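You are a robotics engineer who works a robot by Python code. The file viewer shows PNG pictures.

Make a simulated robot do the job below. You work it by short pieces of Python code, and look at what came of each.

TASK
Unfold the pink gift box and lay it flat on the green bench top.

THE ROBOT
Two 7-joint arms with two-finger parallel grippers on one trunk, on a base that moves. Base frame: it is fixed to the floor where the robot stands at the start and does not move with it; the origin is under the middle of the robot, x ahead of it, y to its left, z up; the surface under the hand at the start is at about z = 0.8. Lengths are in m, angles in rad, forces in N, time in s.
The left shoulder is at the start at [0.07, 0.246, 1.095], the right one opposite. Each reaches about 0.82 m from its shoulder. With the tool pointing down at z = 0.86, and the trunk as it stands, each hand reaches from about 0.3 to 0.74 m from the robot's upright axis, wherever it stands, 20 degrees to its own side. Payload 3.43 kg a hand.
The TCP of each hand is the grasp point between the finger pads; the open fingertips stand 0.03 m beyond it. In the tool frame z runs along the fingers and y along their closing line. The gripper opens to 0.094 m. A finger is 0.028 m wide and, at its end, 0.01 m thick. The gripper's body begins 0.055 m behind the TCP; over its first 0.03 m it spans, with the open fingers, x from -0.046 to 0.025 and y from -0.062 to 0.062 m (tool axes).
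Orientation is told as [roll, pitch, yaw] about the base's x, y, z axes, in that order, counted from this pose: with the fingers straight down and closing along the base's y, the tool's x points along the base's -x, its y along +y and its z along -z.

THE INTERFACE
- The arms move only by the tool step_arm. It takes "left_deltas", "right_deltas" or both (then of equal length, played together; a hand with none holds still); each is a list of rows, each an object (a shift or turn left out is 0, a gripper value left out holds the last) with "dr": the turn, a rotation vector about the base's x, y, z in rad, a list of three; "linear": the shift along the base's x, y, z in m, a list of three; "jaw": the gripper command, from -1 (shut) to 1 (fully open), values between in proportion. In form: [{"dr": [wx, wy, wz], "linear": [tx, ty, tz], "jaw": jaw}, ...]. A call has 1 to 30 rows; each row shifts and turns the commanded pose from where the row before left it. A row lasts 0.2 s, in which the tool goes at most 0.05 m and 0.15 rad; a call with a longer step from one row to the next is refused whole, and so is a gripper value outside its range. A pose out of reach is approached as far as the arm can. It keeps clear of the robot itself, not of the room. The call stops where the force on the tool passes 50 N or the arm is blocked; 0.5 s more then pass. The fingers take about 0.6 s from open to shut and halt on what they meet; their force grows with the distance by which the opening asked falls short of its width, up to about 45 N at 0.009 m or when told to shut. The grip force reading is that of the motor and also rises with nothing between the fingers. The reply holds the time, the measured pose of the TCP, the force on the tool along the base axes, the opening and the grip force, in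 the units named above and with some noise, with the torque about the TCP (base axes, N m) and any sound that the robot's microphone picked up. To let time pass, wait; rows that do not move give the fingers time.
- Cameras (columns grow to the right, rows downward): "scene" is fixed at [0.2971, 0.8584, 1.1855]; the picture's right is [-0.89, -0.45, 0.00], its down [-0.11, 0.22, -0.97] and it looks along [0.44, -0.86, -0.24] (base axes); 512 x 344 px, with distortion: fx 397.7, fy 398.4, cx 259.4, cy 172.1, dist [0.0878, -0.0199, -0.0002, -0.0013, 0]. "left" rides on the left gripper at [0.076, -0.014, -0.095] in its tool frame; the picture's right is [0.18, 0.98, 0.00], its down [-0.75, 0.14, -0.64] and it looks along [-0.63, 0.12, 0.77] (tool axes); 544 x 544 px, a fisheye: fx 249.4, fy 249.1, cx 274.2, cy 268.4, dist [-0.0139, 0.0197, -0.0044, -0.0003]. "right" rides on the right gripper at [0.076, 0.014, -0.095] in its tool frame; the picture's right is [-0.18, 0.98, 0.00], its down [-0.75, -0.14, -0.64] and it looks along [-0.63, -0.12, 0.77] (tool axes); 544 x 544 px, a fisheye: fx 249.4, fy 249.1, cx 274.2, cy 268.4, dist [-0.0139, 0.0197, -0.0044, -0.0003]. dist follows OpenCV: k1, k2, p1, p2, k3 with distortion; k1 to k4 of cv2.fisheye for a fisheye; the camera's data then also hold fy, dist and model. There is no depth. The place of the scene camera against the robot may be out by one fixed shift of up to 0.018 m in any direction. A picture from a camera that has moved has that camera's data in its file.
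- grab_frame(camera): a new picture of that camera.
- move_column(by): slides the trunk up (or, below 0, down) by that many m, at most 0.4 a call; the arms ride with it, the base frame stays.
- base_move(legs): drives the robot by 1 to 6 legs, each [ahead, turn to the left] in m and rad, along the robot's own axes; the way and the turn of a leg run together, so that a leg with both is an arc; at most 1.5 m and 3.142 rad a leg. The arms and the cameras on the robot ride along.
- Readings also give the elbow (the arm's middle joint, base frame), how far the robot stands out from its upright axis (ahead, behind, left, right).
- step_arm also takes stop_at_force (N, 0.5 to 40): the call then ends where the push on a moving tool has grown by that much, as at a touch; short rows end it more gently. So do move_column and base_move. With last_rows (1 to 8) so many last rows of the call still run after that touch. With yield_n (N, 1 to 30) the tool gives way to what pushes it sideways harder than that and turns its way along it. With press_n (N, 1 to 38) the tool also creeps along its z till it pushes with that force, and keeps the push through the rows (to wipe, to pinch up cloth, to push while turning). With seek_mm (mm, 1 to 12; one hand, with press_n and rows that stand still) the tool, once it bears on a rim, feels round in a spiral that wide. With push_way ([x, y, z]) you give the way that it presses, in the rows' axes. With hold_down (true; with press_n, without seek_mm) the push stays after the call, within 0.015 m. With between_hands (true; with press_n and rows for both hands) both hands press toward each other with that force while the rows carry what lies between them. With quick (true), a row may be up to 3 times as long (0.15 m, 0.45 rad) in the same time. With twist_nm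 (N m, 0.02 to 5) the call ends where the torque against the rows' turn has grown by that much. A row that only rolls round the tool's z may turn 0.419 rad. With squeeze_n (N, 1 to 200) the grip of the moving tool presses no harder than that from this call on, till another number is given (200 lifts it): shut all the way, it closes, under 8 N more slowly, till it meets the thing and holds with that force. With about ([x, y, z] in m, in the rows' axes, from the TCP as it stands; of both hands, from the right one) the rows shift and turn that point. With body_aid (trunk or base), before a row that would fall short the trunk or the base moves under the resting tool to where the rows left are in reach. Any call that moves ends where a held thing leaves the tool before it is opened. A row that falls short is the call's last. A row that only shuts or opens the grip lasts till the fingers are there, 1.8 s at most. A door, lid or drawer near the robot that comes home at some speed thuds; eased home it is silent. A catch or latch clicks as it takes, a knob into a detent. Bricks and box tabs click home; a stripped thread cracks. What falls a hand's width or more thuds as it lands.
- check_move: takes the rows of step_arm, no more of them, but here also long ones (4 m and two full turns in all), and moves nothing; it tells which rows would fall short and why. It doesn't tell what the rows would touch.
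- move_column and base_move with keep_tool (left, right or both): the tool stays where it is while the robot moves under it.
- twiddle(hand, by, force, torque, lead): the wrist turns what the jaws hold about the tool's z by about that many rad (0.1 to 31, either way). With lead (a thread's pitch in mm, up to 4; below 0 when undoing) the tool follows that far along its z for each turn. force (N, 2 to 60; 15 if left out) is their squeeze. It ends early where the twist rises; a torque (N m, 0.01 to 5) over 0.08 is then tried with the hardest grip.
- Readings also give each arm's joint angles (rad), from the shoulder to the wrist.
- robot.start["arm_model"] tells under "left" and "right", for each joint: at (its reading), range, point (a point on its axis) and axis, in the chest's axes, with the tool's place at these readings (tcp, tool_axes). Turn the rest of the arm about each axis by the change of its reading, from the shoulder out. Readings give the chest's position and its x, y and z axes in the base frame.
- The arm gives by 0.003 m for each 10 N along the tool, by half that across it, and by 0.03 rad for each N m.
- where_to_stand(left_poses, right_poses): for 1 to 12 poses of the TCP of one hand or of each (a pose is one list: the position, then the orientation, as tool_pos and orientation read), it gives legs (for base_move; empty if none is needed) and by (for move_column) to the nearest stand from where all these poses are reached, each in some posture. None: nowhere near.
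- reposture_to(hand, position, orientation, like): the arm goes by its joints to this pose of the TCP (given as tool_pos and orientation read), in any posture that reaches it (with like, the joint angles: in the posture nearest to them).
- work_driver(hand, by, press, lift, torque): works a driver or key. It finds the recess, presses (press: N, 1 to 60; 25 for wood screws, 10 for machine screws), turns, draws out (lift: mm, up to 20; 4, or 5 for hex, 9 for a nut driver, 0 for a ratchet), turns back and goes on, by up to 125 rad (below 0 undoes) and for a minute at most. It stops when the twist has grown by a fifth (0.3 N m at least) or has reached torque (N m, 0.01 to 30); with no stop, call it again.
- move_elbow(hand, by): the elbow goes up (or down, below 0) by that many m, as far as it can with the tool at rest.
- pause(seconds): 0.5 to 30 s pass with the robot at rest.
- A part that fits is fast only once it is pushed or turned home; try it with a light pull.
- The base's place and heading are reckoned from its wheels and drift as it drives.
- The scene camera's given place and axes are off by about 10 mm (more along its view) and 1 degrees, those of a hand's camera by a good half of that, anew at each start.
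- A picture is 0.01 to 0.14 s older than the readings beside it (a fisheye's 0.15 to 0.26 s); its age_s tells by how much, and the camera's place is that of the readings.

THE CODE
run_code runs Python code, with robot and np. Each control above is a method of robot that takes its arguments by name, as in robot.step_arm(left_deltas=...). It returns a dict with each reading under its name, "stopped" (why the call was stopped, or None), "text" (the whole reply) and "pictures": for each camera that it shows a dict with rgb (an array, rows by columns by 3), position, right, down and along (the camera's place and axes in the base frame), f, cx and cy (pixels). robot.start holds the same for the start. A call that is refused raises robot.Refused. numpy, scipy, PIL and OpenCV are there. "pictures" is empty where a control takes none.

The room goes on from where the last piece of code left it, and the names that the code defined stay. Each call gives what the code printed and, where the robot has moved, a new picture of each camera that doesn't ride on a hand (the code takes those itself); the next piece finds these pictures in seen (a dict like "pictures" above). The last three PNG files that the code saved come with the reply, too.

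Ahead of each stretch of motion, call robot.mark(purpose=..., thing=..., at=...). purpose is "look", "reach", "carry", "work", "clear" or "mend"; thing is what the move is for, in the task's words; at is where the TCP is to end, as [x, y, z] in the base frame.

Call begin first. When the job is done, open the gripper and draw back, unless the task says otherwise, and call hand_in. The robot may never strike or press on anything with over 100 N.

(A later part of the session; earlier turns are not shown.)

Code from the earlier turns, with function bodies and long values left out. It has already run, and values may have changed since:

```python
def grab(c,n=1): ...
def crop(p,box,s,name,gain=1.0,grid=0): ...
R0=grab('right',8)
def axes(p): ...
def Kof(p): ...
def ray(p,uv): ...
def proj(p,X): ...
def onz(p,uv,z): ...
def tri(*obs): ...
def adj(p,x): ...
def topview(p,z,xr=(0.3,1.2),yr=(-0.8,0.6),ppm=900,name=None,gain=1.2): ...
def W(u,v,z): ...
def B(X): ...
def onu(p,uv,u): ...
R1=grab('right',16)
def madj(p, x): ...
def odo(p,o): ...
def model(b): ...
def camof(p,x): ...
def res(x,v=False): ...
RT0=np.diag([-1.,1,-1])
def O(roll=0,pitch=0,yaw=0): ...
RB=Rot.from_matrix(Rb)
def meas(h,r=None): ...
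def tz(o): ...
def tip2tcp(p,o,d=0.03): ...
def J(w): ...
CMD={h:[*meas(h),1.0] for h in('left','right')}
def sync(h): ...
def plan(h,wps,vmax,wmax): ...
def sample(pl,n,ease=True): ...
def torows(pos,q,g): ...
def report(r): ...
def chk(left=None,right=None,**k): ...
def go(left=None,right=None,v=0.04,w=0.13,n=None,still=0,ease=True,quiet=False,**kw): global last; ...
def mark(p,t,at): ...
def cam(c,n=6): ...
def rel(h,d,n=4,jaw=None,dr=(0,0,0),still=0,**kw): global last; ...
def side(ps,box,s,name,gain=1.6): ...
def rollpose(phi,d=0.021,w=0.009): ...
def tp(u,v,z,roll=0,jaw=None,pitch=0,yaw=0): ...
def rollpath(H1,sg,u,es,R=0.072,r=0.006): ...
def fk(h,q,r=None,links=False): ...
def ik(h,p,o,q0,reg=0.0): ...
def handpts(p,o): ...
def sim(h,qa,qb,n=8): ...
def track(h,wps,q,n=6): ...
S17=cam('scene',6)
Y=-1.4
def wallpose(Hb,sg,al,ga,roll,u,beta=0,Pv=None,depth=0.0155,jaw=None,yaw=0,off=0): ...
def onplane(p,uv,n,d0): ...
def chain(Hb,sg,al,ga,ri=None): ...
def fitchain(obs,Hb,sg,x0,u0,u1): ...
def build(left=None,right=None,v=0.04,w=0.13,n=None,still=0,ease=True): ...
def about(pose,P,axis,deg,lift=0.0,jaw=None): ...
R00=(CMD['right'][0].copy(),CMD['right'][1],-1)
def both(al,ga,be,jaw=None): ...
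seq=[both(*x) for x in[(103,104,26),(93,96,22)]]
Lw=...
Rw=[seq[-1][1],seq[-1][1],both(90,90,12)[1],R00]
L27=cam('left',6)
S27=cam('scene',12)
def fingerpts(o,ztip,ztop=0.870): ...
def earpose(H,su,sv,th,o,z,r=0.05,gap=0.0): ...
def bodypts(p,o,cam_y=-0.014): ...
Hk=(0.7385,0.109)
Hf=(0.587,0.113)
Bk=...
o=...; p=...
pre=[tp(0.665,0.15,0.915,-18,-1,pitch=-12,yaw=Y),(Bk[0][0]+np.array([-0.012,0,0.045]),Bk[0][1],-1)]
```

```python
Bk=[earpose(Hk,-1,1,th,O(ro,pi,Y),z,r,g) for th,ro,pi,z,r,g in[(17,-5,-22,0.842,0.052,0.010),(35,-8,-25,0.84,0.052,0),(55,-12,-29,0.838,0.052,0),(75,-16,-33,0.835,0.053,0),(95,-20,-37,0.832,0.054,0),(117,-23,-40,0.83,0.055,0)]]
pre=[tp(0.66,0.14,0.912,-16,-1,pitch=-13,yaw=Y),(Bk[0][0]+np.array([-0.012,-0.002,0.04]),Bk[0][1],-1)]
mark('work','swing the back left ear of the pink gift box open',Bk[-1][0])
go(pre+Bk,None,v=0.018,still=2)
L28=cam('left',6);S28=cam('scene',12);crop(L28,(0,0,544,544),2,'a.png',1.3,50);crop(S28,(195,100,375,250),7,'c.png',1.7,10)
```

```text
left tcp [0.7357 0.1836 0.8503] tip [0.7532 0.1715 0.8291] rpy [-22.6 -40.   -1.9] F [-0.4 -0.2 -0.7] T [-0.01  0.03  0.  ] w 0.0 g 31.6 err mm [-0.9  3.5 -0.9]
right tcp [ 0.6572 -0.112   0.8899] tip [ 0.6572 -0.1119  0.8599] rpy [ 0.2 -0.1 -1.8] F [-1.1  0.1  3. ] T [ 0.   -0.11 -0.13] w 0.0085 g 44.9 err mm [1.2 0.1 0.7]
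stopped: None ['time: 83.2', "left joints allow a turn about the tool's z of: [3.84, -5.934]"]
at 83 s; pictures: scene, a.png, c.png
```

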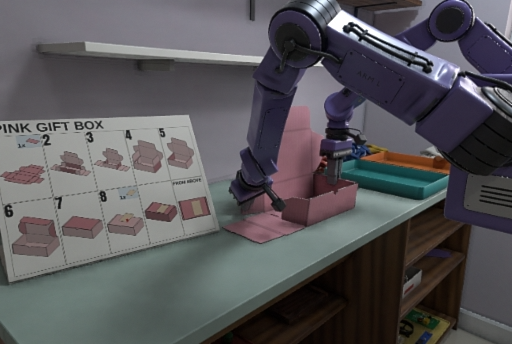

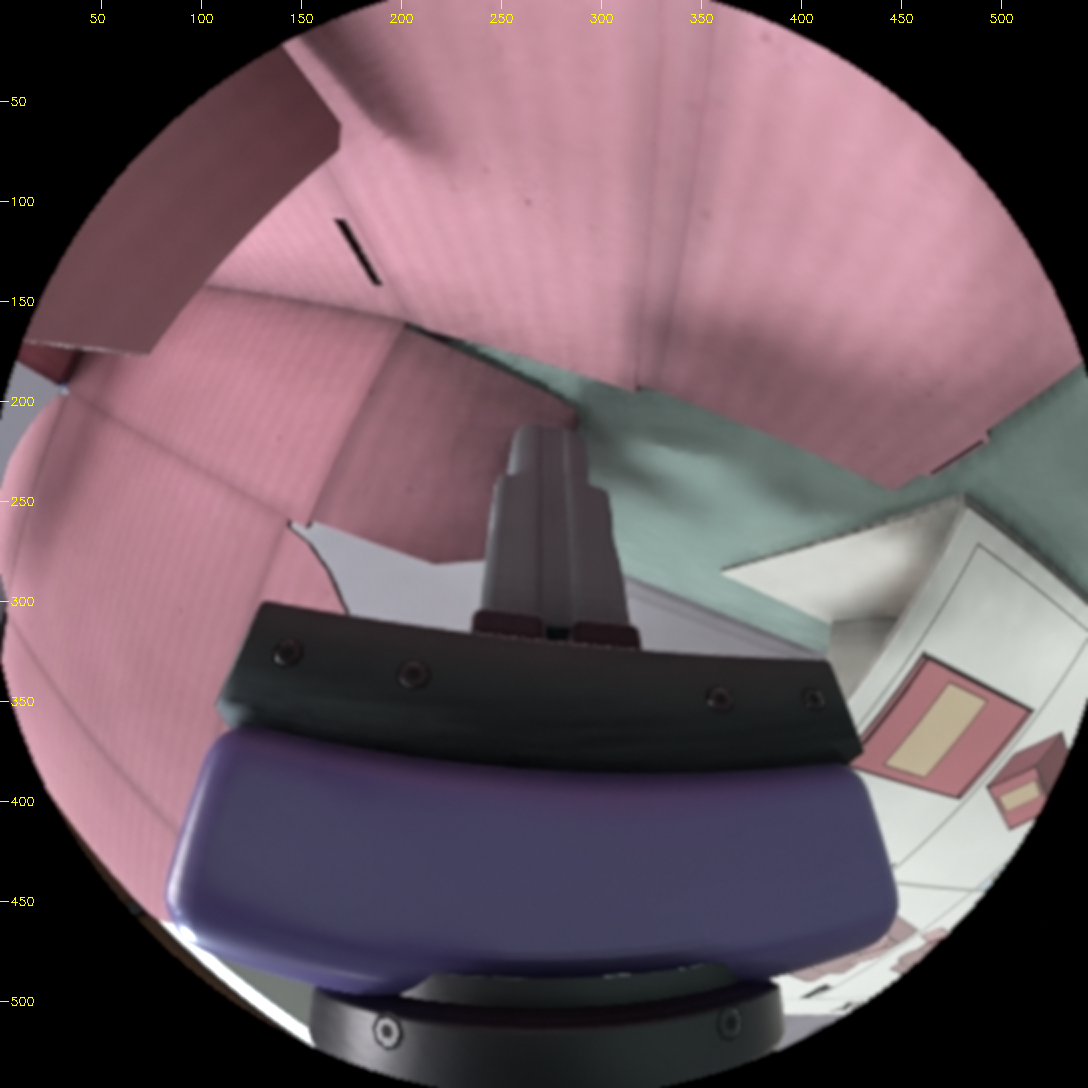

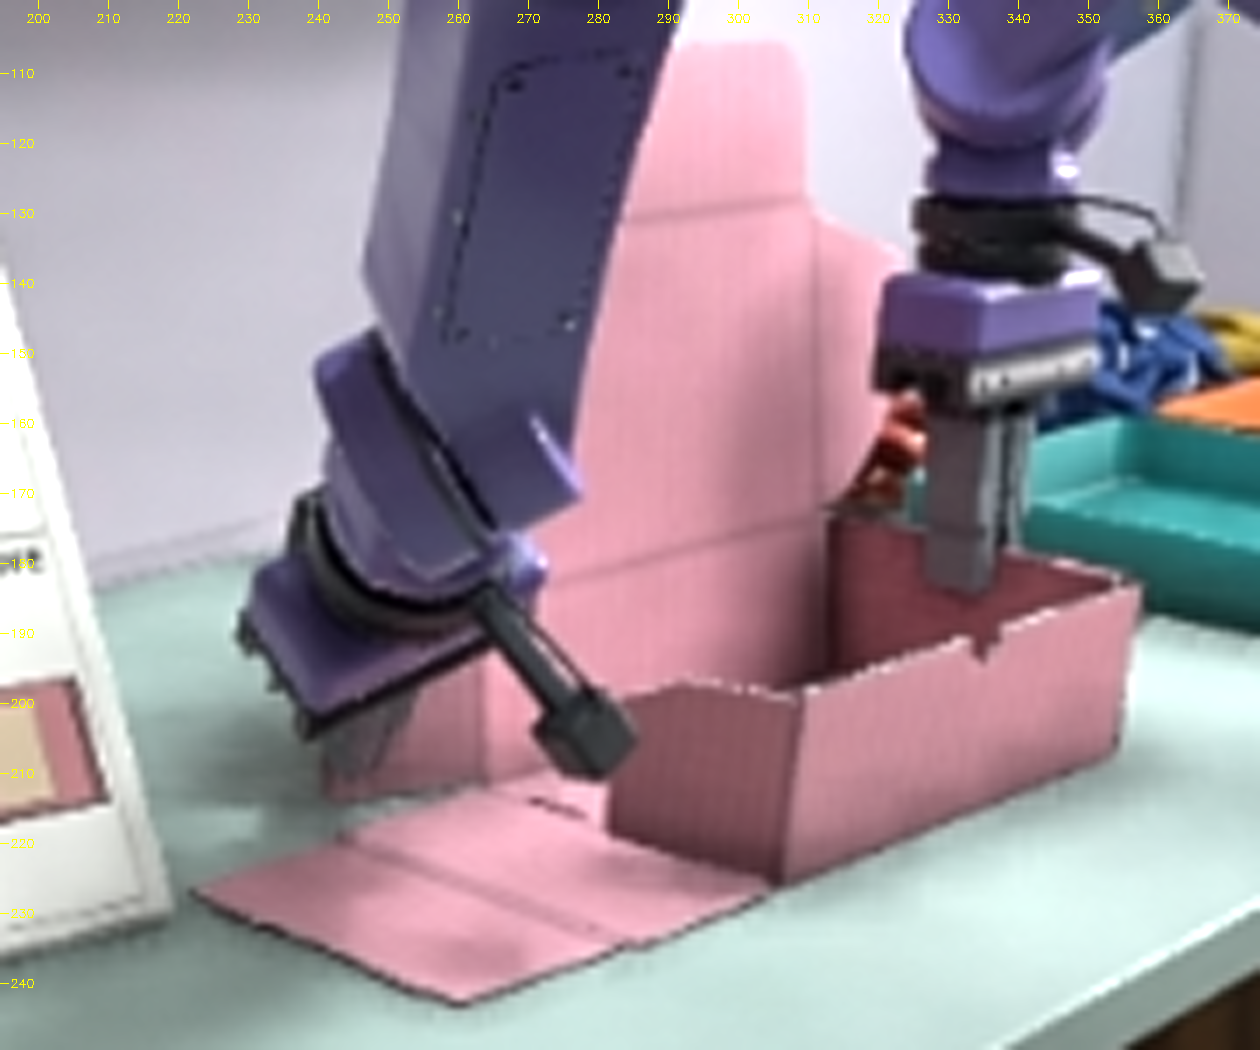

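```python
a=B(onz(L28,(202,161.5),0.804));b=B(onz(L28,(288,203),0.804));c=B(onz(L28,(110,144),0.803))
print(a,b,c,np.degrees(np.arctan2(b[0]-a[0],b[1]-a[1])),np.degrees(np.arctan2(a[0]-c[0],a[1]-c[1])))
print('sheet foot',B(onz(L28,(482,247),0.80)),B(onz(L28,(362,284),0.80)))
```

```text
[0.7365 0.1105 0.804 ] [0.7611 0.1686 0.804 ] [0.7343 0.0003 0.803 ] 22.942867622815296 1.1603715305685136
sheet foot [0.7277 0.2854 0.8   ] [0.9077 0.2497 0.8   ]
at 83 s; pictures: none, as the robot has not moved
```

```python
Fr=[earpose(Hf,1,1,th,O(ro,pi,Y),z,r,g) for th,ro,pi,z,r,g in[(16,-5,-3,0.843,0.05,0.005),(35,-6,0,0.841,0.05,0),(55,-8,0,0.84,0.05,0),(75,-10,0,0.84,0.05,0),(95,-12,0,0.84,0.05,0),(117,-14,0,0.84,0.05,0)]]
for p,o,_ in Fr: print(p+0.03*tz(o))
pre=[(CMD['left'][0]+np.array([0.002,-0.001,0]),CMD['left'][1],-1),tp(0.718,0.158,0.842,-17,-1,pitch=-30,yaw=Y),tp(0.692,0.116,0.849,-9,-1,pitch=-18,yaw=Y),tp(0.662,0.095,0.847,-5,-1,pitch=-9,yaw=Y)]
chk(pre+Fr,None,v=0.018)
mark('work','swing the front left ear of the pink gift box open',Fr[-1][0])
go(pre+Fr,None,v=0.018,still=2)
L29=cam('left',6);S29=cam('scene',12);crop(L29,(0,0,544,544),2,'a.png',1.3,50);crop(S29,(195,100,375,250),7,'c.png',1.7,10)
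```

```text
[0.6517 0.1033 0.843 ]
[0.6426 0.1227 0.841 ]
[0.6308 0.1345 0.84  ]
[0.6152 0.1417 0.84  ]
[0.5985 0.1709 0.84  ]
[0.5804 0.1665 0.84  ]
16 every row is in reach
left tcp [0.58   0.1761 0.8693] tip [0.5799 0.1689 0.8402] rpy [-13.8  -0.1  -1.4] F [ 0.5 -0.8  0. ] T [ 0.05 -0.01  0.01] w 0.0 g 31.3 err mm [-0.6  2.3  0.2]
right tcp [ 0.6569 -0.1121  0.8899] tip [ 0.6569 -0.112   0.8599] rpy [ 0.2  0.  -1.3] F [-1.6 -1.   3. ] T [-0.09 -0.05  0.05] w 0.0085 g 45.2 err mm [0.9 0.  0.7]
stopped: None ['time: 87.1', "left joints allow a turn about the tool's z of: [4.363, -3.316]"]
at 87 s; pictures: scene, a.png, c.png
```

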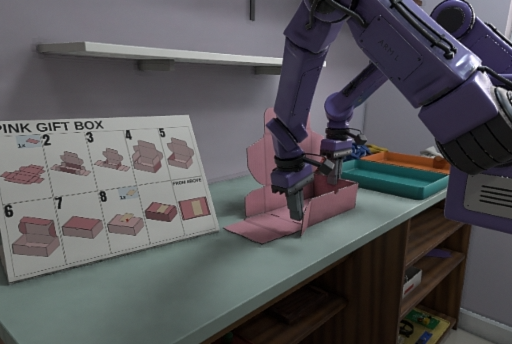

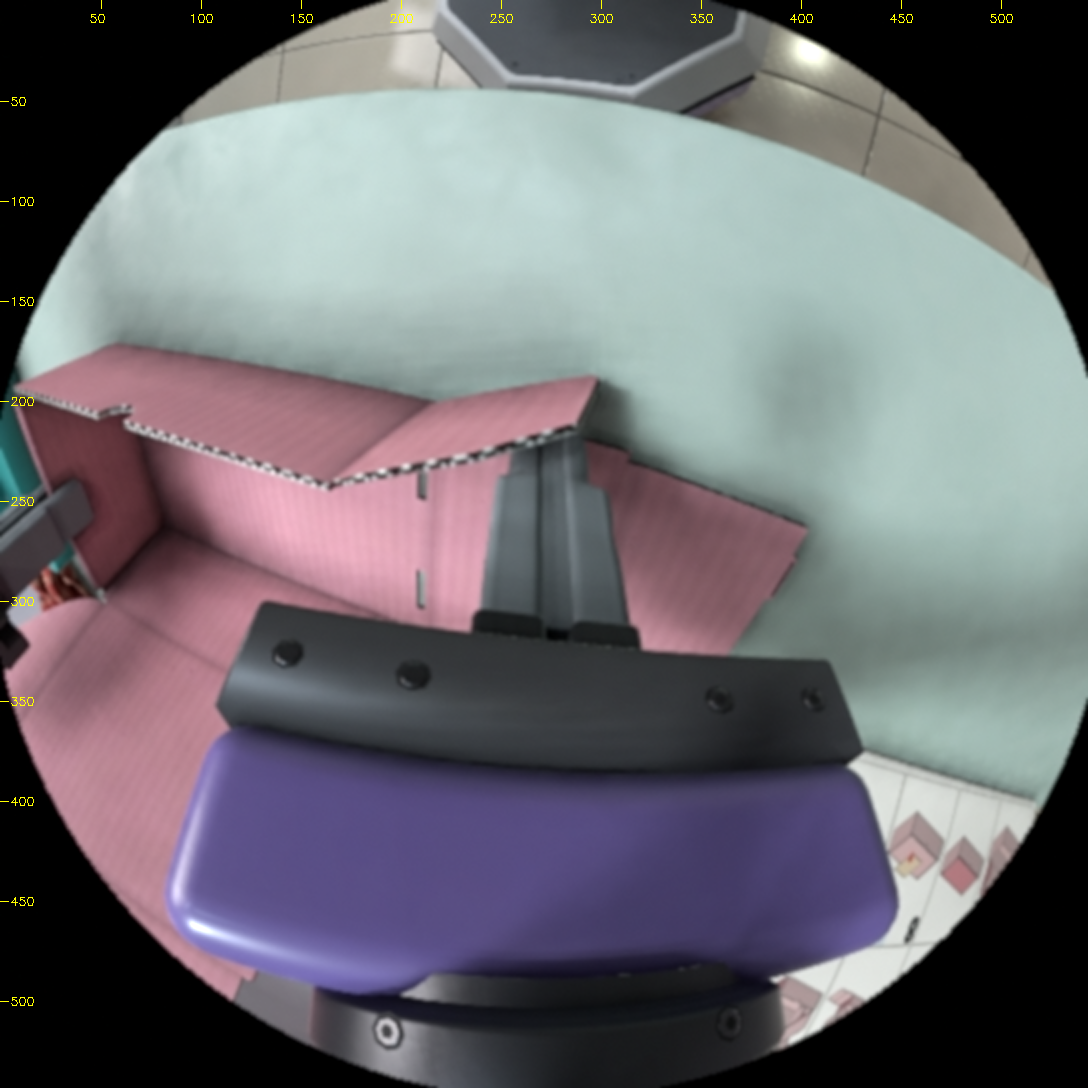

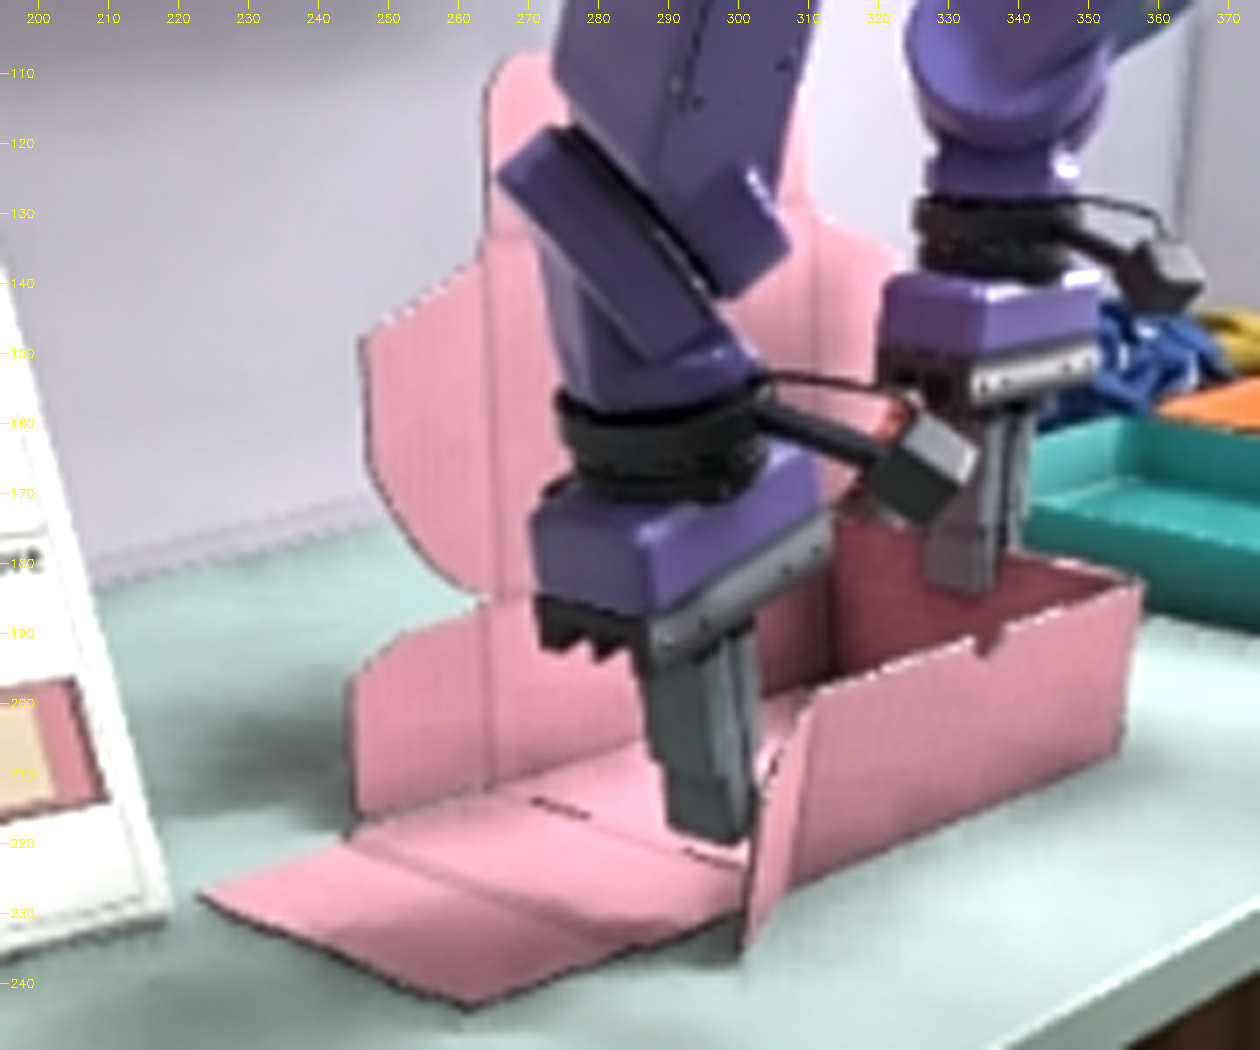

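```python
a=B(onz(L29,(217,200),0.804));b=B(onz(L29,(298.5,188.5),0.804));print(a,b,np.degrees(np.arctan2(a[0]-b[0],b[1]-a[1])))
g=L29['f32']
E=[]
for x in range(130,440,20):
    col=g[20:150,x];m=(col[:,1]-col[:,0]>8)&(col[:,1]>140)
    y=20+np.argmax(m)-0.5;E.append(B(onz(L29,(x,y),0.7987)))
E=np.array(E);print(E[:,:2].T,np.polyfit(E[:,1],E[:,0],1))
print('front foot',B(onz(L29,(57,171),0.7987)),B(onz(L29,(215,200),0.7987)))
def P6(w_): return [*W(*w_[0]).tolist(),*(RB*w_[1]).as_euler('xyz').tolist()]
u=0.54
lp=[tp(u,-0.06,0.807,-43),tp(u,-0.16,0.905,-38),tp(0.465,0.03,0.857,0,yaw=-90),tp(0.41,0.1,0.78,0),tp(0.75,0.05,0.805,0,pitch=-20)]
rp=[tp(u,-0.112,0.857,16),tp(u,-0.127,0.85,68),tp(u,-0.19,0.905,62),tp(0.46,-0.17,0.84,14),tp(0.42,-0.14,0.78,0)]
print(robot.where_to_stand(left_poses=[P6(w_) for w_ in lp],right_poses=[P6(w_) for w_ in rp]))
print('tray rim',[B(tri((R0,a_),(R1,b_))[0]) for a_,b_ in[((287,140),(349,116)),((270,305),(352,289))]])
```

```text
[0.587  0.1167 0.804 ] [0.5639 0.1757 0.804 ] 21.415143639482324
[[0.4693 0.4699 0.4697 0.4697 0.4698 0.4701 0.4704 0.4709 0.4708 0.4709 0.4711 0.4713 0.4716 0.4714 0.4718 0.4716]
 [0.0245 0.0458 0.0648 0.0819 0.0977 0.1124 0.1263 0.1396 0.1523 0.1647 0.1771 0.1894 0.2019 0.2145 0.2278 0.2415]] [0.0117 0.469 ]
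front foot [ 0.5848 -0.1126  0.7987] [0.5901 0.1126 0.7987]
{'stopped': None, 'text': 'legs: [[0.0, -0.262]]\nby: 0.1', 'legs': [[0.0, -0.262]], 'by': 0.1, 'pictures': {}}
tray rim [array([ 0.4761, -0.3244,  0.8448]), array([ 0.8378, -0.3206,  0.8291])]
at 87 s; pictures: scene
```

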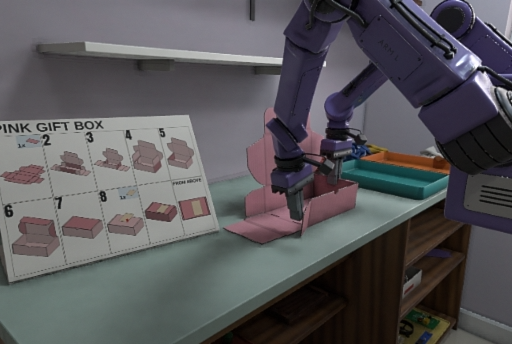

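```python
Lw=[(CMD['left'][0]+np.array([-0.002,-0.001,0]),CMD['left'][1],-1),tp(0.618,0.160,0.846,-16,-1,yaw=Y),tp(0.650,0.09,0.848,-27,-1,yaw=Y),tp(0.657,0.0,0.835,-38,-1,yaw=Y),tp(0.657,-0.056,0.820,-43,-1,yaw=Y)]
Rw=[(CMD['right'][0]+np.array([0,0,0.001]),CMD['right'][1],-1)]
chk(Lw,Rw,v=0.03)
mark('reach','floor of the pink gift box by its right wall',Lw[-1][0])
go(Lw,Rw,v=0.03)
before={h:meas(h) for h in('left','right')}
mark('carry','pink gift box to the front edge of the bench',CMD['right'][0]+np.array([-0.123,0,0]))
last=robot.base_move(legs=[[-0.123,0.0]])
for h in('left','right'):
    p,o=meas(h);CMD[h][0]=CMD[h][0]+p-before[h][0];CMD[h][1]=o*before[h][1].inv()*CMD[h][1]
report(last);print(last['robot x, y, heading'])
L30=cam('left',6);R30=cam('right',6);crop(L30,(0,0,544,544),2,'a.png',1.3,50);crop(R30,(0,0,544,544),2,'b.png',1.3,50)
```

```text
11 every row is in reach
left tcp [ 0.6571 -0.0348  0.8426] tip [ 0.6563 -0.0551  0.8206] rpy [-42.9   0.3  -1.8] F [-0.3 -0.1  0.9] T [-0.02  0.03 -0.02] w 0.0 g 31.6 err mm [-0.4  0.8  0.7]
right tcp [ 0.6552 -0.1106  0.8894] tip [ 0.6552 -0.1104  0.8594] rpy [ 0.2  0.  -1.5] F [ 0.3 -0.2  0.9] T [ 0.07 -0.02  0.02] w 0.0085 g 45.4 err mm [-0.8  1.5 -0.8]
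stopped: None ['time: 89.8', "left joints allow a turn about the tool's z of: [4.189, -3.316]", "right joints allow a turn about the tool's z of: [0.349, -4.538]"]
left tcp [ 0.5337 -0.0349  0.8432] tip [ 0.5331 -0.0553  0.8212] rpy [-42.8   0.3  -1.6] F [ 0.4 -1.   0.7] T [-0.02  0.02  0.02] w 0.0 g 31.6 err mm [-0.4  0.8  0.7]
right tcp [ 0.534  -0.1124  0.8893] tip [ 0.534  -0.1123  0.8593] rpy [ 0.2  0.  -1.4] F [ 0.1 -0.3 -0.1] T [-0.07  0.02  0.02] w 0.0085 g 44.8 err mm [-0.8  1.5 -0.8]
stopped: None ['time: 91.6']
[0.0158, 0.0107, -0.268]
at 92 s; pictures: scene, a.png, b.png
```

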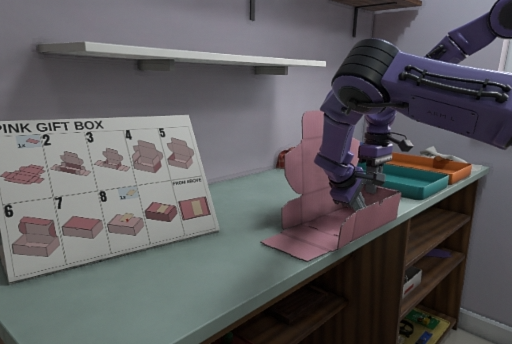

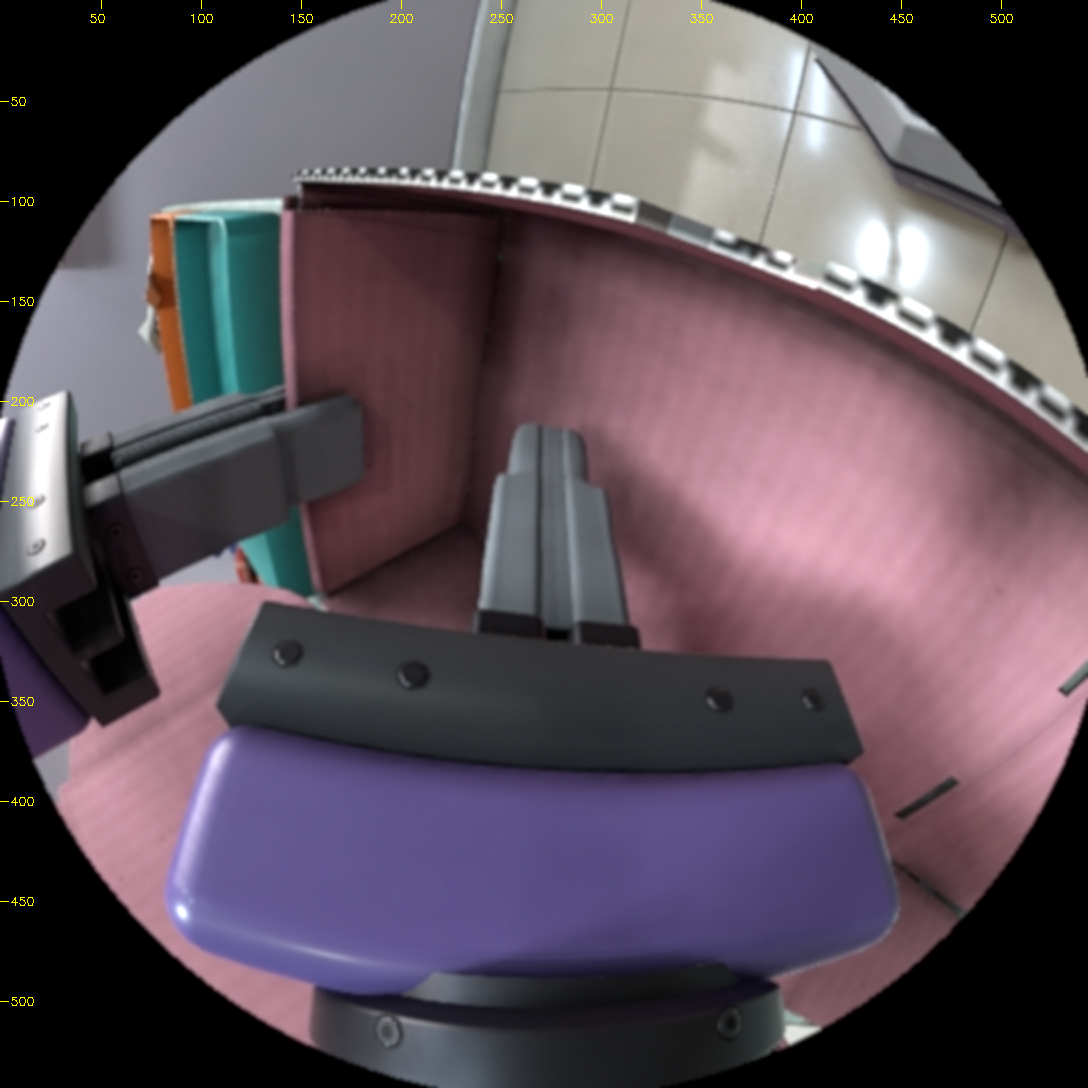

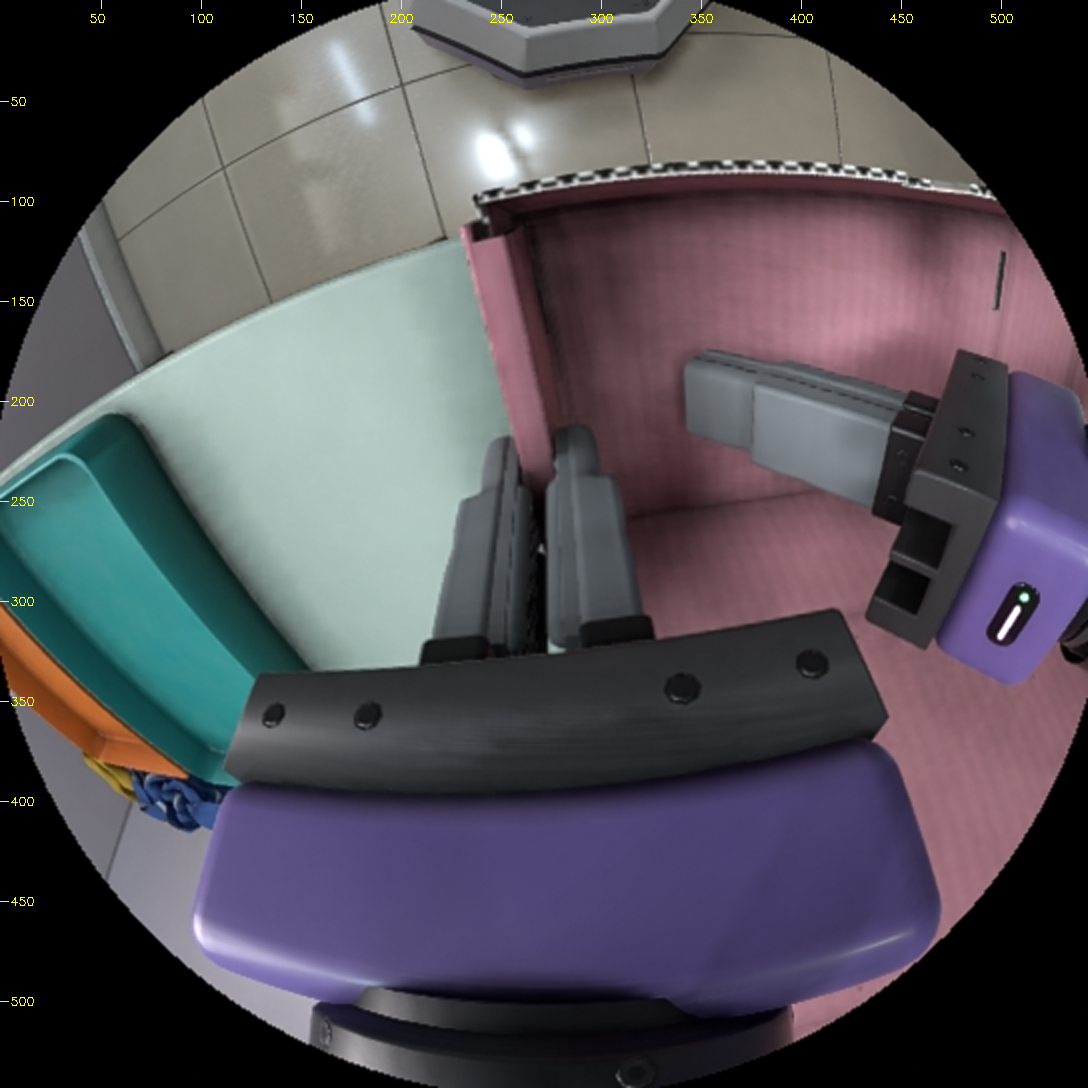

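```python
mark('work','hold the pink gift box down near its right wall',tp(0.535,-0.061,0.807,-43)[0])
go([tp(0.535,-0.061,0.812,-43,-1,yaw=Y)],None,v=0.008,quiet=True)
LH0=CMD['left'][0].copy()
last=robot.step_arm(left_deltas=[{}]*3,press_n=35,push_way=[0,0,-1],hold_down=True);report(last)
p0=CMD['right'][0].copy();M=np.array([1,-1,1])
Rw=[(p0+np.array([0,-0.0005,0.009]),O(0.5,0,Y))]+[(p0+np.array([0,-0.001,0.009])+M*(rollpose(f,d=0.016)-rollpose(0,d=0.016)),O(f+1.5,0,Y)) for f in(6,11,16)]
mark('work','roll the right inner wall of the pink gift box up out of its slots',Rw[-1][0])
go(None,Rw,v=0.003,w=0.04,still=2)
L31=cam('left',6);R31=cam('right',6);crop(L31,(100,70,330,330),4,'a.png',1.5,10);crop(R31,(180,70,400,330),4,'b.png',1.5,10)
```

```text
left tcp [ 0.535  -0.0402  0.8284] tip [ 0.5344 -0.0609  0.8067] rpy [-43.6   0.   -1.7] F [-4.3  2.1 23.8] T [-0.29  0.11 -0.11] w 0.0 g 31.3 err mm [-0.5  0.3 -5.5]
right tcp [ 0.5335 -0.1121  0.8893] tip [ 0.5335 -0.112   0.8593] rpy [ 0.2  0.  -1.5] F [ 4.1 -0.9  0.2] T [ 0.02  0.26 -0.03] w 0.0085 g 44.4 err mm [-1.3  1.8 -0.8]
stopped: None ['time: 93.5', "left joints allow a turn about the tool's z of: [4.014, -3.316]"]
left tcp [ 0.5364 -0.0393  0.8282] tip [ 0.5357 -0.0602  0.8067] rpy [-44.2   0.1  -1.8] F [-8.6  3.6 36.4] T [-0.43  0.18 -0.19] w 0.0 g 31.1 err mm [ 0.9  1.2 -5.7]
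right tcp [ 0.5322 -0.1194  0.89  ] tip [ 0.5326 -0.111   0.8612] rpy [16.3 -0.2 -1.9] F [  7.8   0.2 -21.6] T [-0.76 -0.2  -0.07] w 0.0125 g 45.3 err mm [-2.6  1.5 -9.9]
stopped: None ['time: 96.4', "right joints allow a turn about the tool's z of: [2.443, -4.189]"]
at 96 s; pictures: scene, a.png, b.png
```

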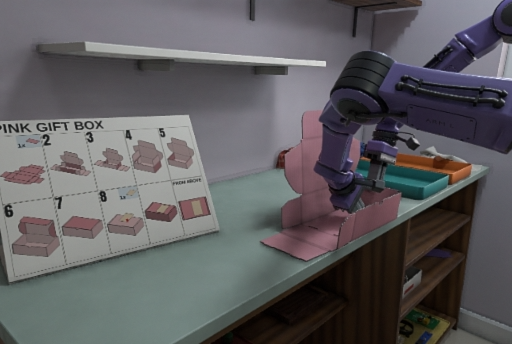

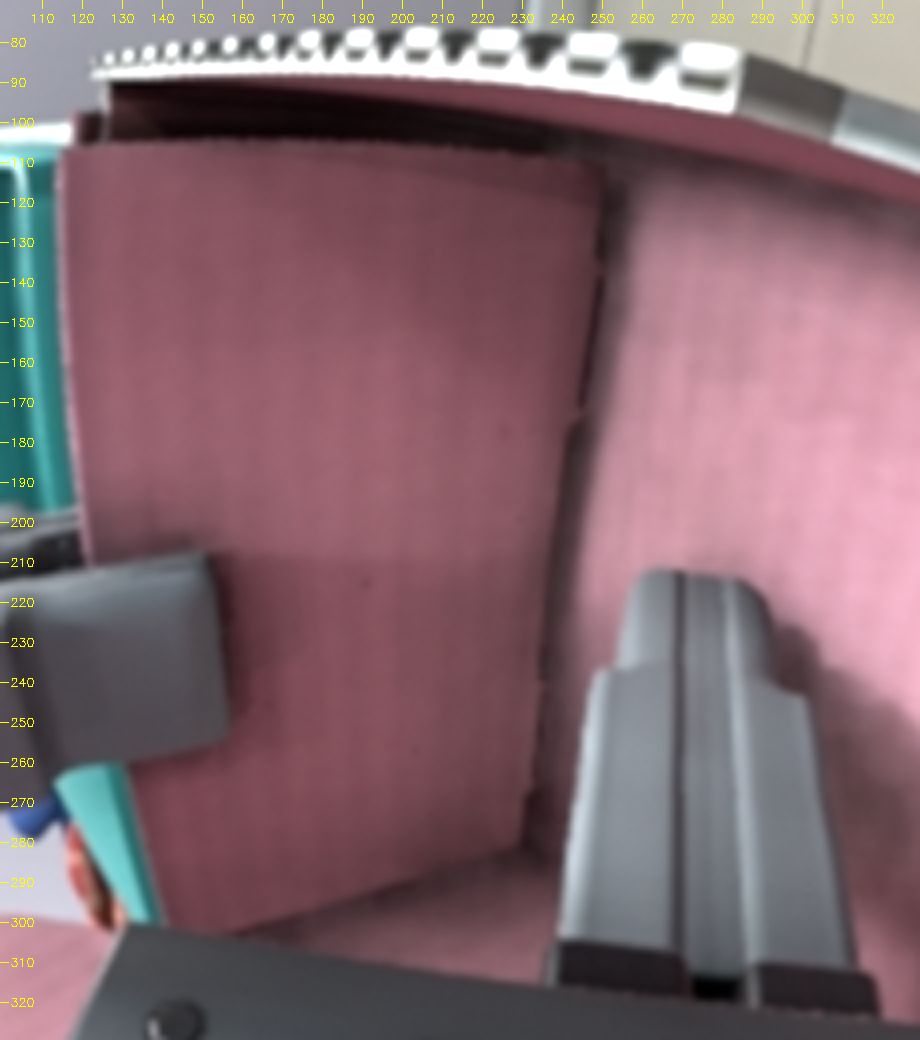

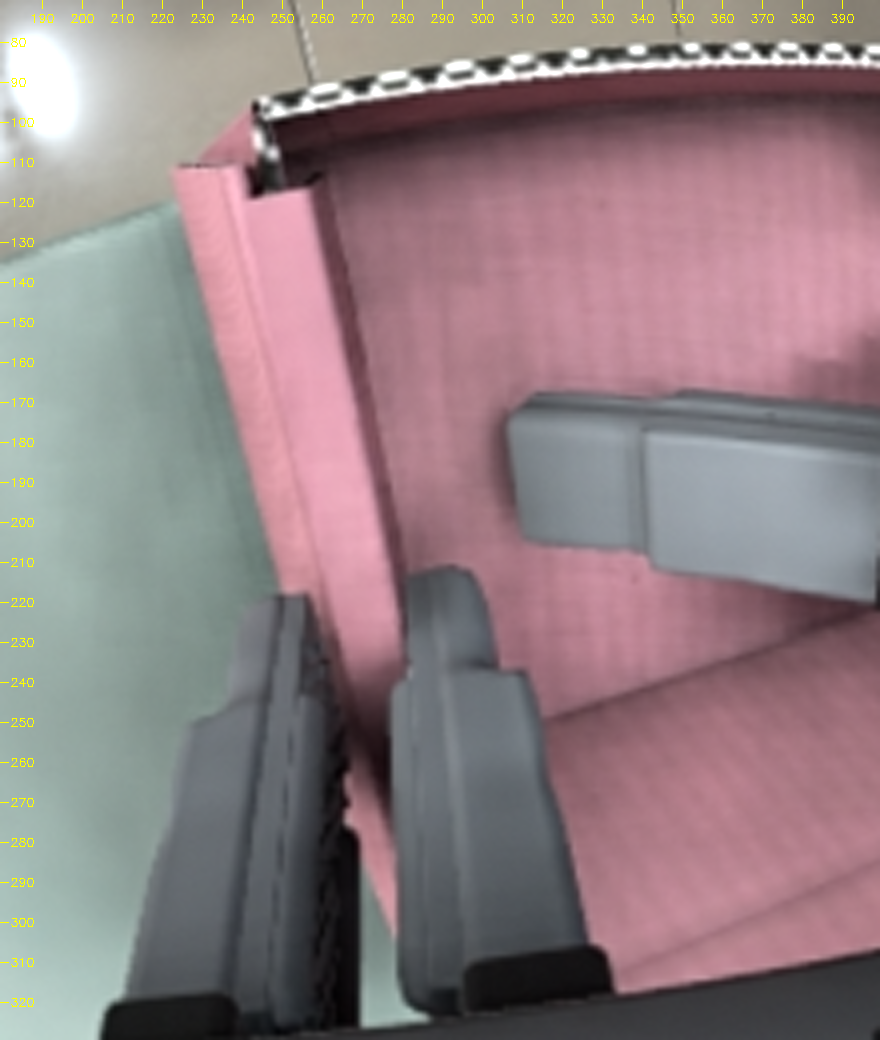

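```python
p0=CMD['right'][0].copy()
mark('clear','let the right inner wall of the pink gift box spring inward',(0.534,-0.125,0.905))
go(None,[(p0+np.array([0,0.001,-0.008]),O(16,0,Y),-1),(p0+np.array([0,0.001,-0.009]),O(16,0,Y),J(0.025)),(p0+np.array([0,-0.003,0.008]),O(17,0,Y),J(0.045))],v=0.006,still=1)
L32=cam('left',10);R32=cam('right',10)
crop(L32,(0,0,544,544),2,'a.png',1.3,50);crop(R32,(0,0,544,544),2,'b.png',1.3,50);crop(S17,(170,150,290,240),8,'c.png',2.2,10)
```

```text
left tcp [ 0.5362 -0.0393  0.8282] tip [ 0.5357 -0.0602  0.8067] rpy [-44.2  -0.3  -1.7] F [-2.2  1.6 34. ] T [-0.46  0.16 -0.14] w 0.0 g 30.6 err mm [ 0.7  1.3 -5.7]
right tcp [ 0.5336 -0.1217  0.9073] tip [ 0.5339 -0.113   0.8786] rpy [17.  -0.1 -1.5] F [-0.  -0.2 -0.3] T [-0.   -0.02 -0.03] w 0.0452 g 0.0 err mm [-1.2  2.3 -0.6]
stopped: None ['time: 99.1', "right joints allow a turn about the tool's z of: [2.269, -4.189]"]
at 99 s; pictures: scene, a.png, b.png, c.png
```

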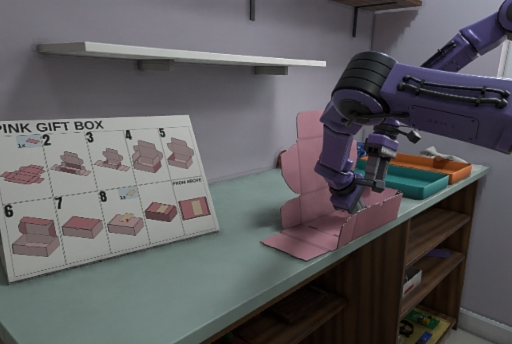

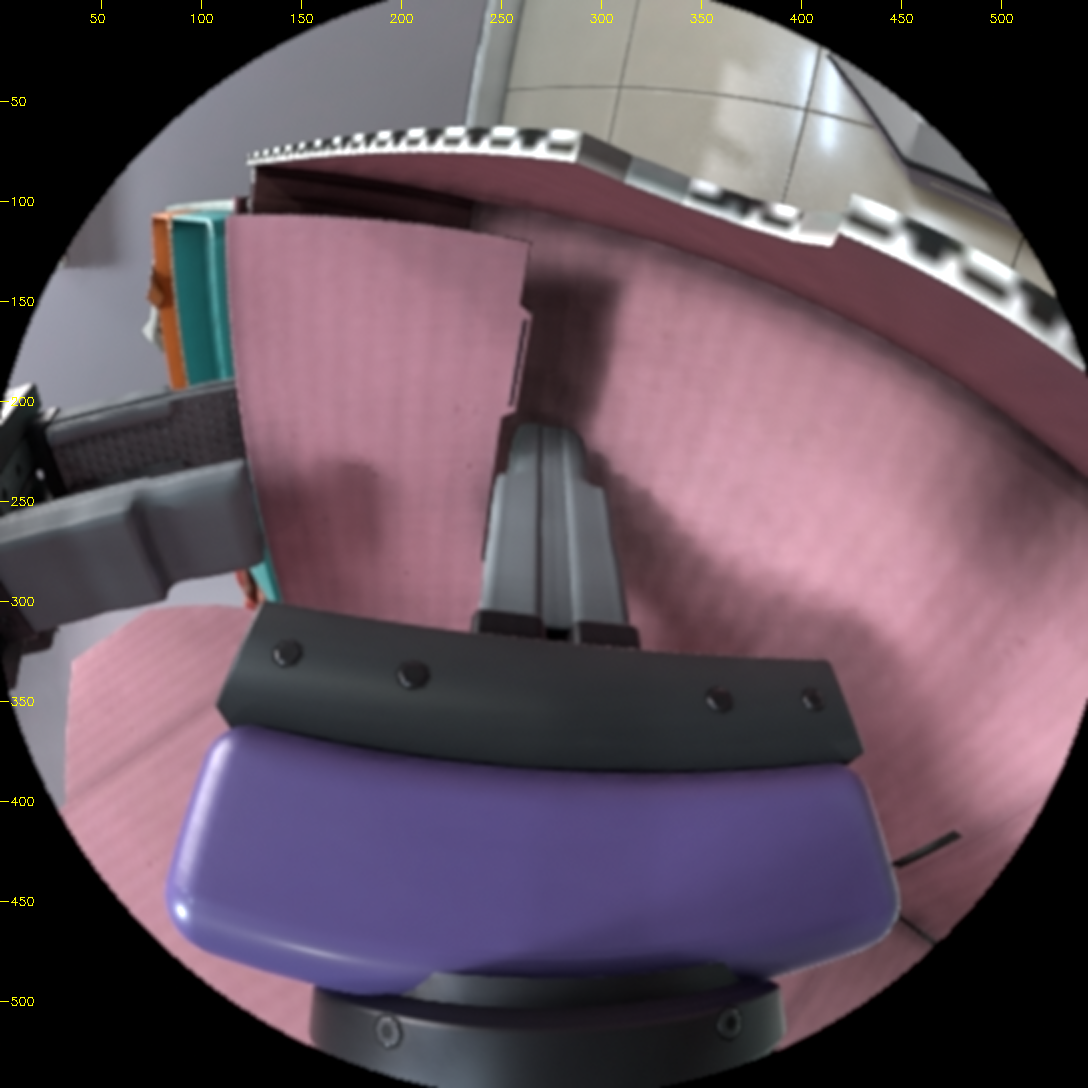

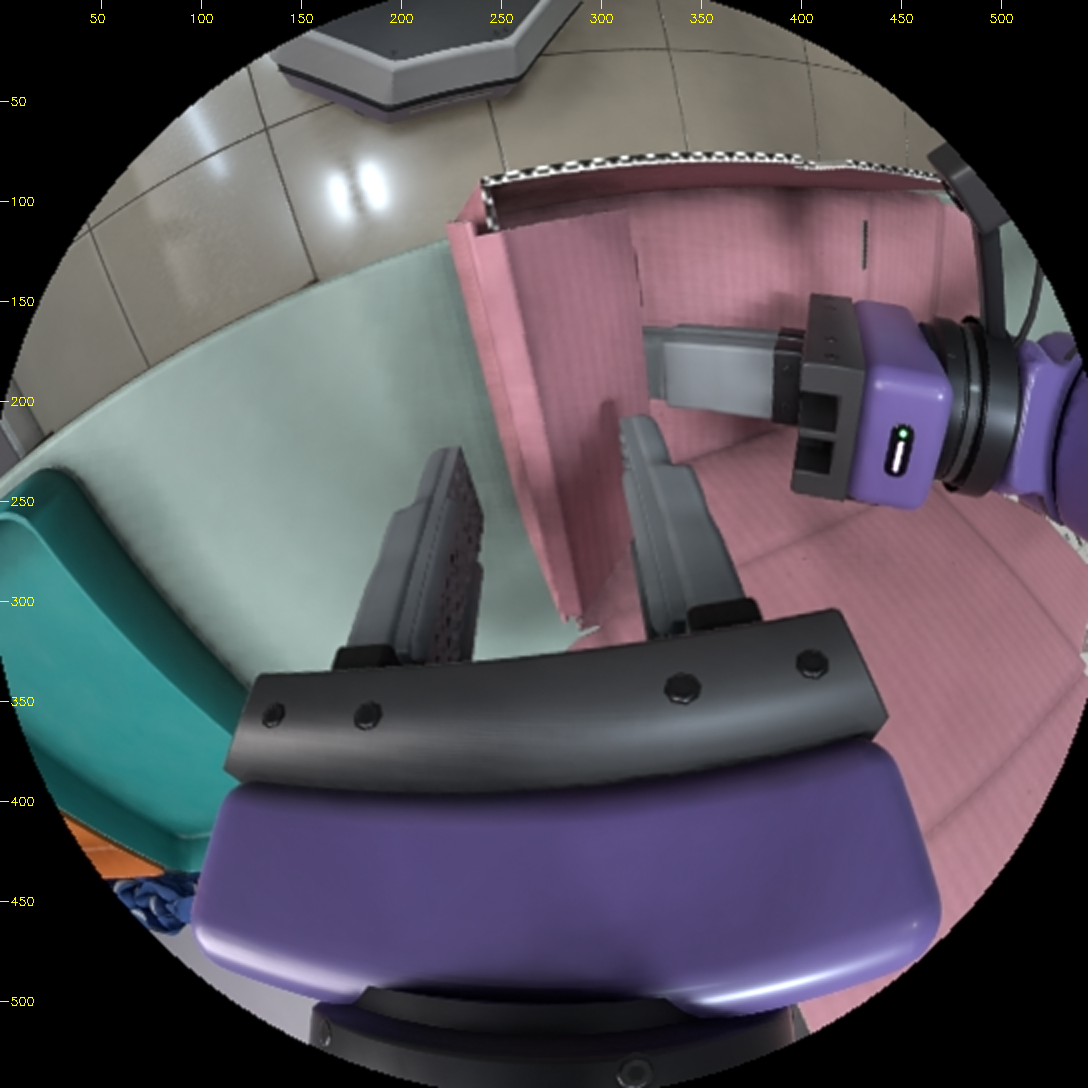

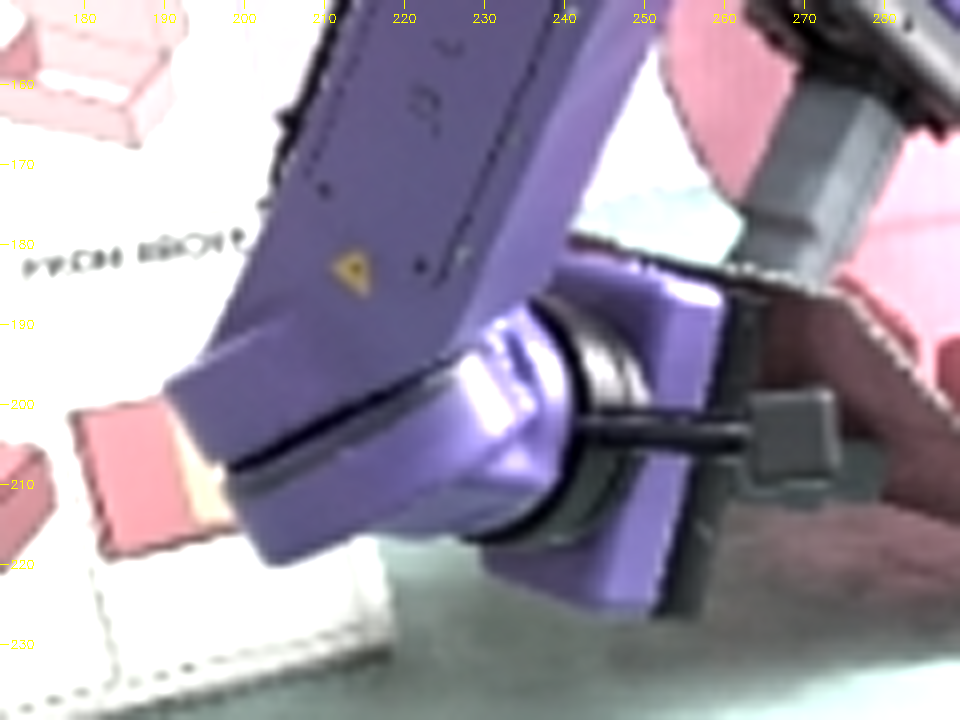

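```python
print('housing',onplane(S17,(203,220),(0,1,0),0.385),onplane(S17,(233,217),(0,1,0),0.315),onplane(S17,(253,226),(0,1,0),0.26))
for k,o in {'free corner':[(L32,(265.5,121.5)),(R32,(314,104.5))],'fold':[(L32,(113,108)),(R32,(251,115.5))],'outer top':[(L32,(117,99)),(R32,(233.5,111))],'front top':[(L32,(124,78)),(R32,(241,89))]}.items():
    X,e=tri(*o);print(k,B(X),e)
print('outer top back',B(onz(R32,(280,309),0.874)),'outer foot front',B(onz(R32,(223,112),0.7987)))
print('tray',B(onz(R32,(36,236),0.843)),B(onz(R32,(126,345),0.843)))
print('edge',B(onz(R32,(222,120.5),0.7987)),B(onz(R32,(100,165),0.7987)))
```

```text
housing [0.6662 0.385  0.8672] [0.648  0.315  0.8604] [0.6382 0.26   0.8268]
free corner [ 0.4708 -0.0544  0.8325] [array([-0.5,  2.4]), array([-0.4, -1.3])]
fold [ 0.466  -0.1097  0.8795] [array([-0.1,  2. ]), array([-0.6, -1.8])]
outer top [ 0.4617 -0.1167  0.8759] [array([-0.1,  1.7]), array([-0.5, -1.6])]
front top [ 0.4516 -0.11    0.8741] [array([0. , 1.8]), array([-0.3, -1.6])]
outer top back [ 0.607  -0.1223  0.874 ] outer foot front [ 0.4637 -0.1142  0.7987]
tray [ 0.4824 -0.28    0.843 ] [ 0.6188 -0.2797  0.843 ]
edge [ 0.4703 -0.1168  0.7987] [ 0.4649 -0.2213  0.7987]
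at 99 s; pictures: none, as the robot has not moved
```

```python
Y=-2.0
CMD['right'][0]=CMD['right'][0]+np.array([-0.001,0.002,-0.0006])
Rw=[tp(0.533,-0.138,0.897,31,J(0.025),yaw=Y),tp(0.533,-0.148,0.870,50,-1,yaw=Y),tp(0.534,-0.1248,0.853,61,-1,yaw=Y)]
chk(None,Rw,v=0.02,w=0.12)
mark('reach','outer side of the right wall of the pink gift box',Rw[-1][0])
go(None,Rw,v=0.02,w=0.12)
ES=[(-31,48,0.027,0.001),(-19,53,0.030,0.002),(-5,54,0.032,0.002),(10,53,0.032,0.001),(30,50,0.03,0)]
Lw=[(p,O(0,0,Y)*o,j) for p,o,j in rollpath((-0.117,0.8745),-1,0.535,ES)]
mark('work','swing the right inner wall of the pink gift box up',Lw[-1][0])
rel('left',(0,0,0.016),3)
sync('left');Fz=B(last['left_ft_force'])[2]
CMD['left'][0]=CMD['left'][0]+np.array([0,-0.0001,-0.00042])*max(Fz,0)
go(Lw,None,v=0.011,w=0.06,still=1)
L33=cam('left',8);R33=cam('right',8)
crop(L33,(0,0,544,544),2,'a.png',1.3,50);crop(R33,(0,0,544,544),2,'b.png',1.3,50)
```

```text
8 every row is in reach
left tcp [ 0.5362 -0.0392  0.8282] tip [ 0.5357 -0.0601  0.8067] rpy [-44.2  -0.1  -1.6] F [-2.   2.4 33.6] T [-0.45  0.2  -0.09] w 0.0 g 31.2 err mm [ 0.7  1.4 -5.7]
right tcp [ 0.5309 -0.1501  0.8682] tip [ 0.532  -0.1239  0.8537] rpy [61.1 -0.1 -2.3] F [-0.2 -1.3 -0.6] T [-0.01  0.02  0.  ] w 0.0 g 34.6 err mm [-2.2  0.9  0.7]
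stopped: None ['time: 101.4', "right joints allow a turn about the tool's z of: [3.491, -3.316]"]
left tcp [ 0.5356 -0.04    0.8295] tip [ 0.535  -0.0606  0.8077] rpy [-43.5   0.1  -1.4] F [-1.   1.4  9.3] T [-0.09  0.04  0.01] w 0.0 g 31.4 err mm [  0.1   0.6 -20.4]
right tcp [ 0.534  -0.1514  0.869 ] tip [ 0.535  -0.1251  0.8546] rpy [61.2  0.2 -2.2] F [ 0.7 -0.5 -0.1] T [0.01 0.   0.02] w 0.0 g 34.7 err mm [ 1.  -0.4  1.5]
stopped: None ['time: 102.2', "left joints allow a turn about the tool's z of: [4.014, -3.316]"]
left tcp [ 0.5348 -0.0407  0.9035] tip [ 0.534  -0.0635  0.884 ] rpy [-49.4   0.1  -2.1] F [-0.5 -1.  -0.6] T [-0.01 -0.01  0.01] w 0.0 g 31.4 err mm [-0.2  0.6  0.6]
right tcp [ 0.5333 -0.1498  0.8653] tip [ 0.5342 -0.1235  0.8509] rpy [61.2  0.3 -2.2] F [ 0.4 -0.1 -1.4] T [-0.01  0.01 -0.01] w 0.0 g 35.1 err mm [ 0.2  1.3 -2.2]
stopped: None ['time: 104.7', "left joints allow a turn about the tool's z of: [4.189, -3.316]"]
at 105 s; pictures: scene, a.png, b.png
```

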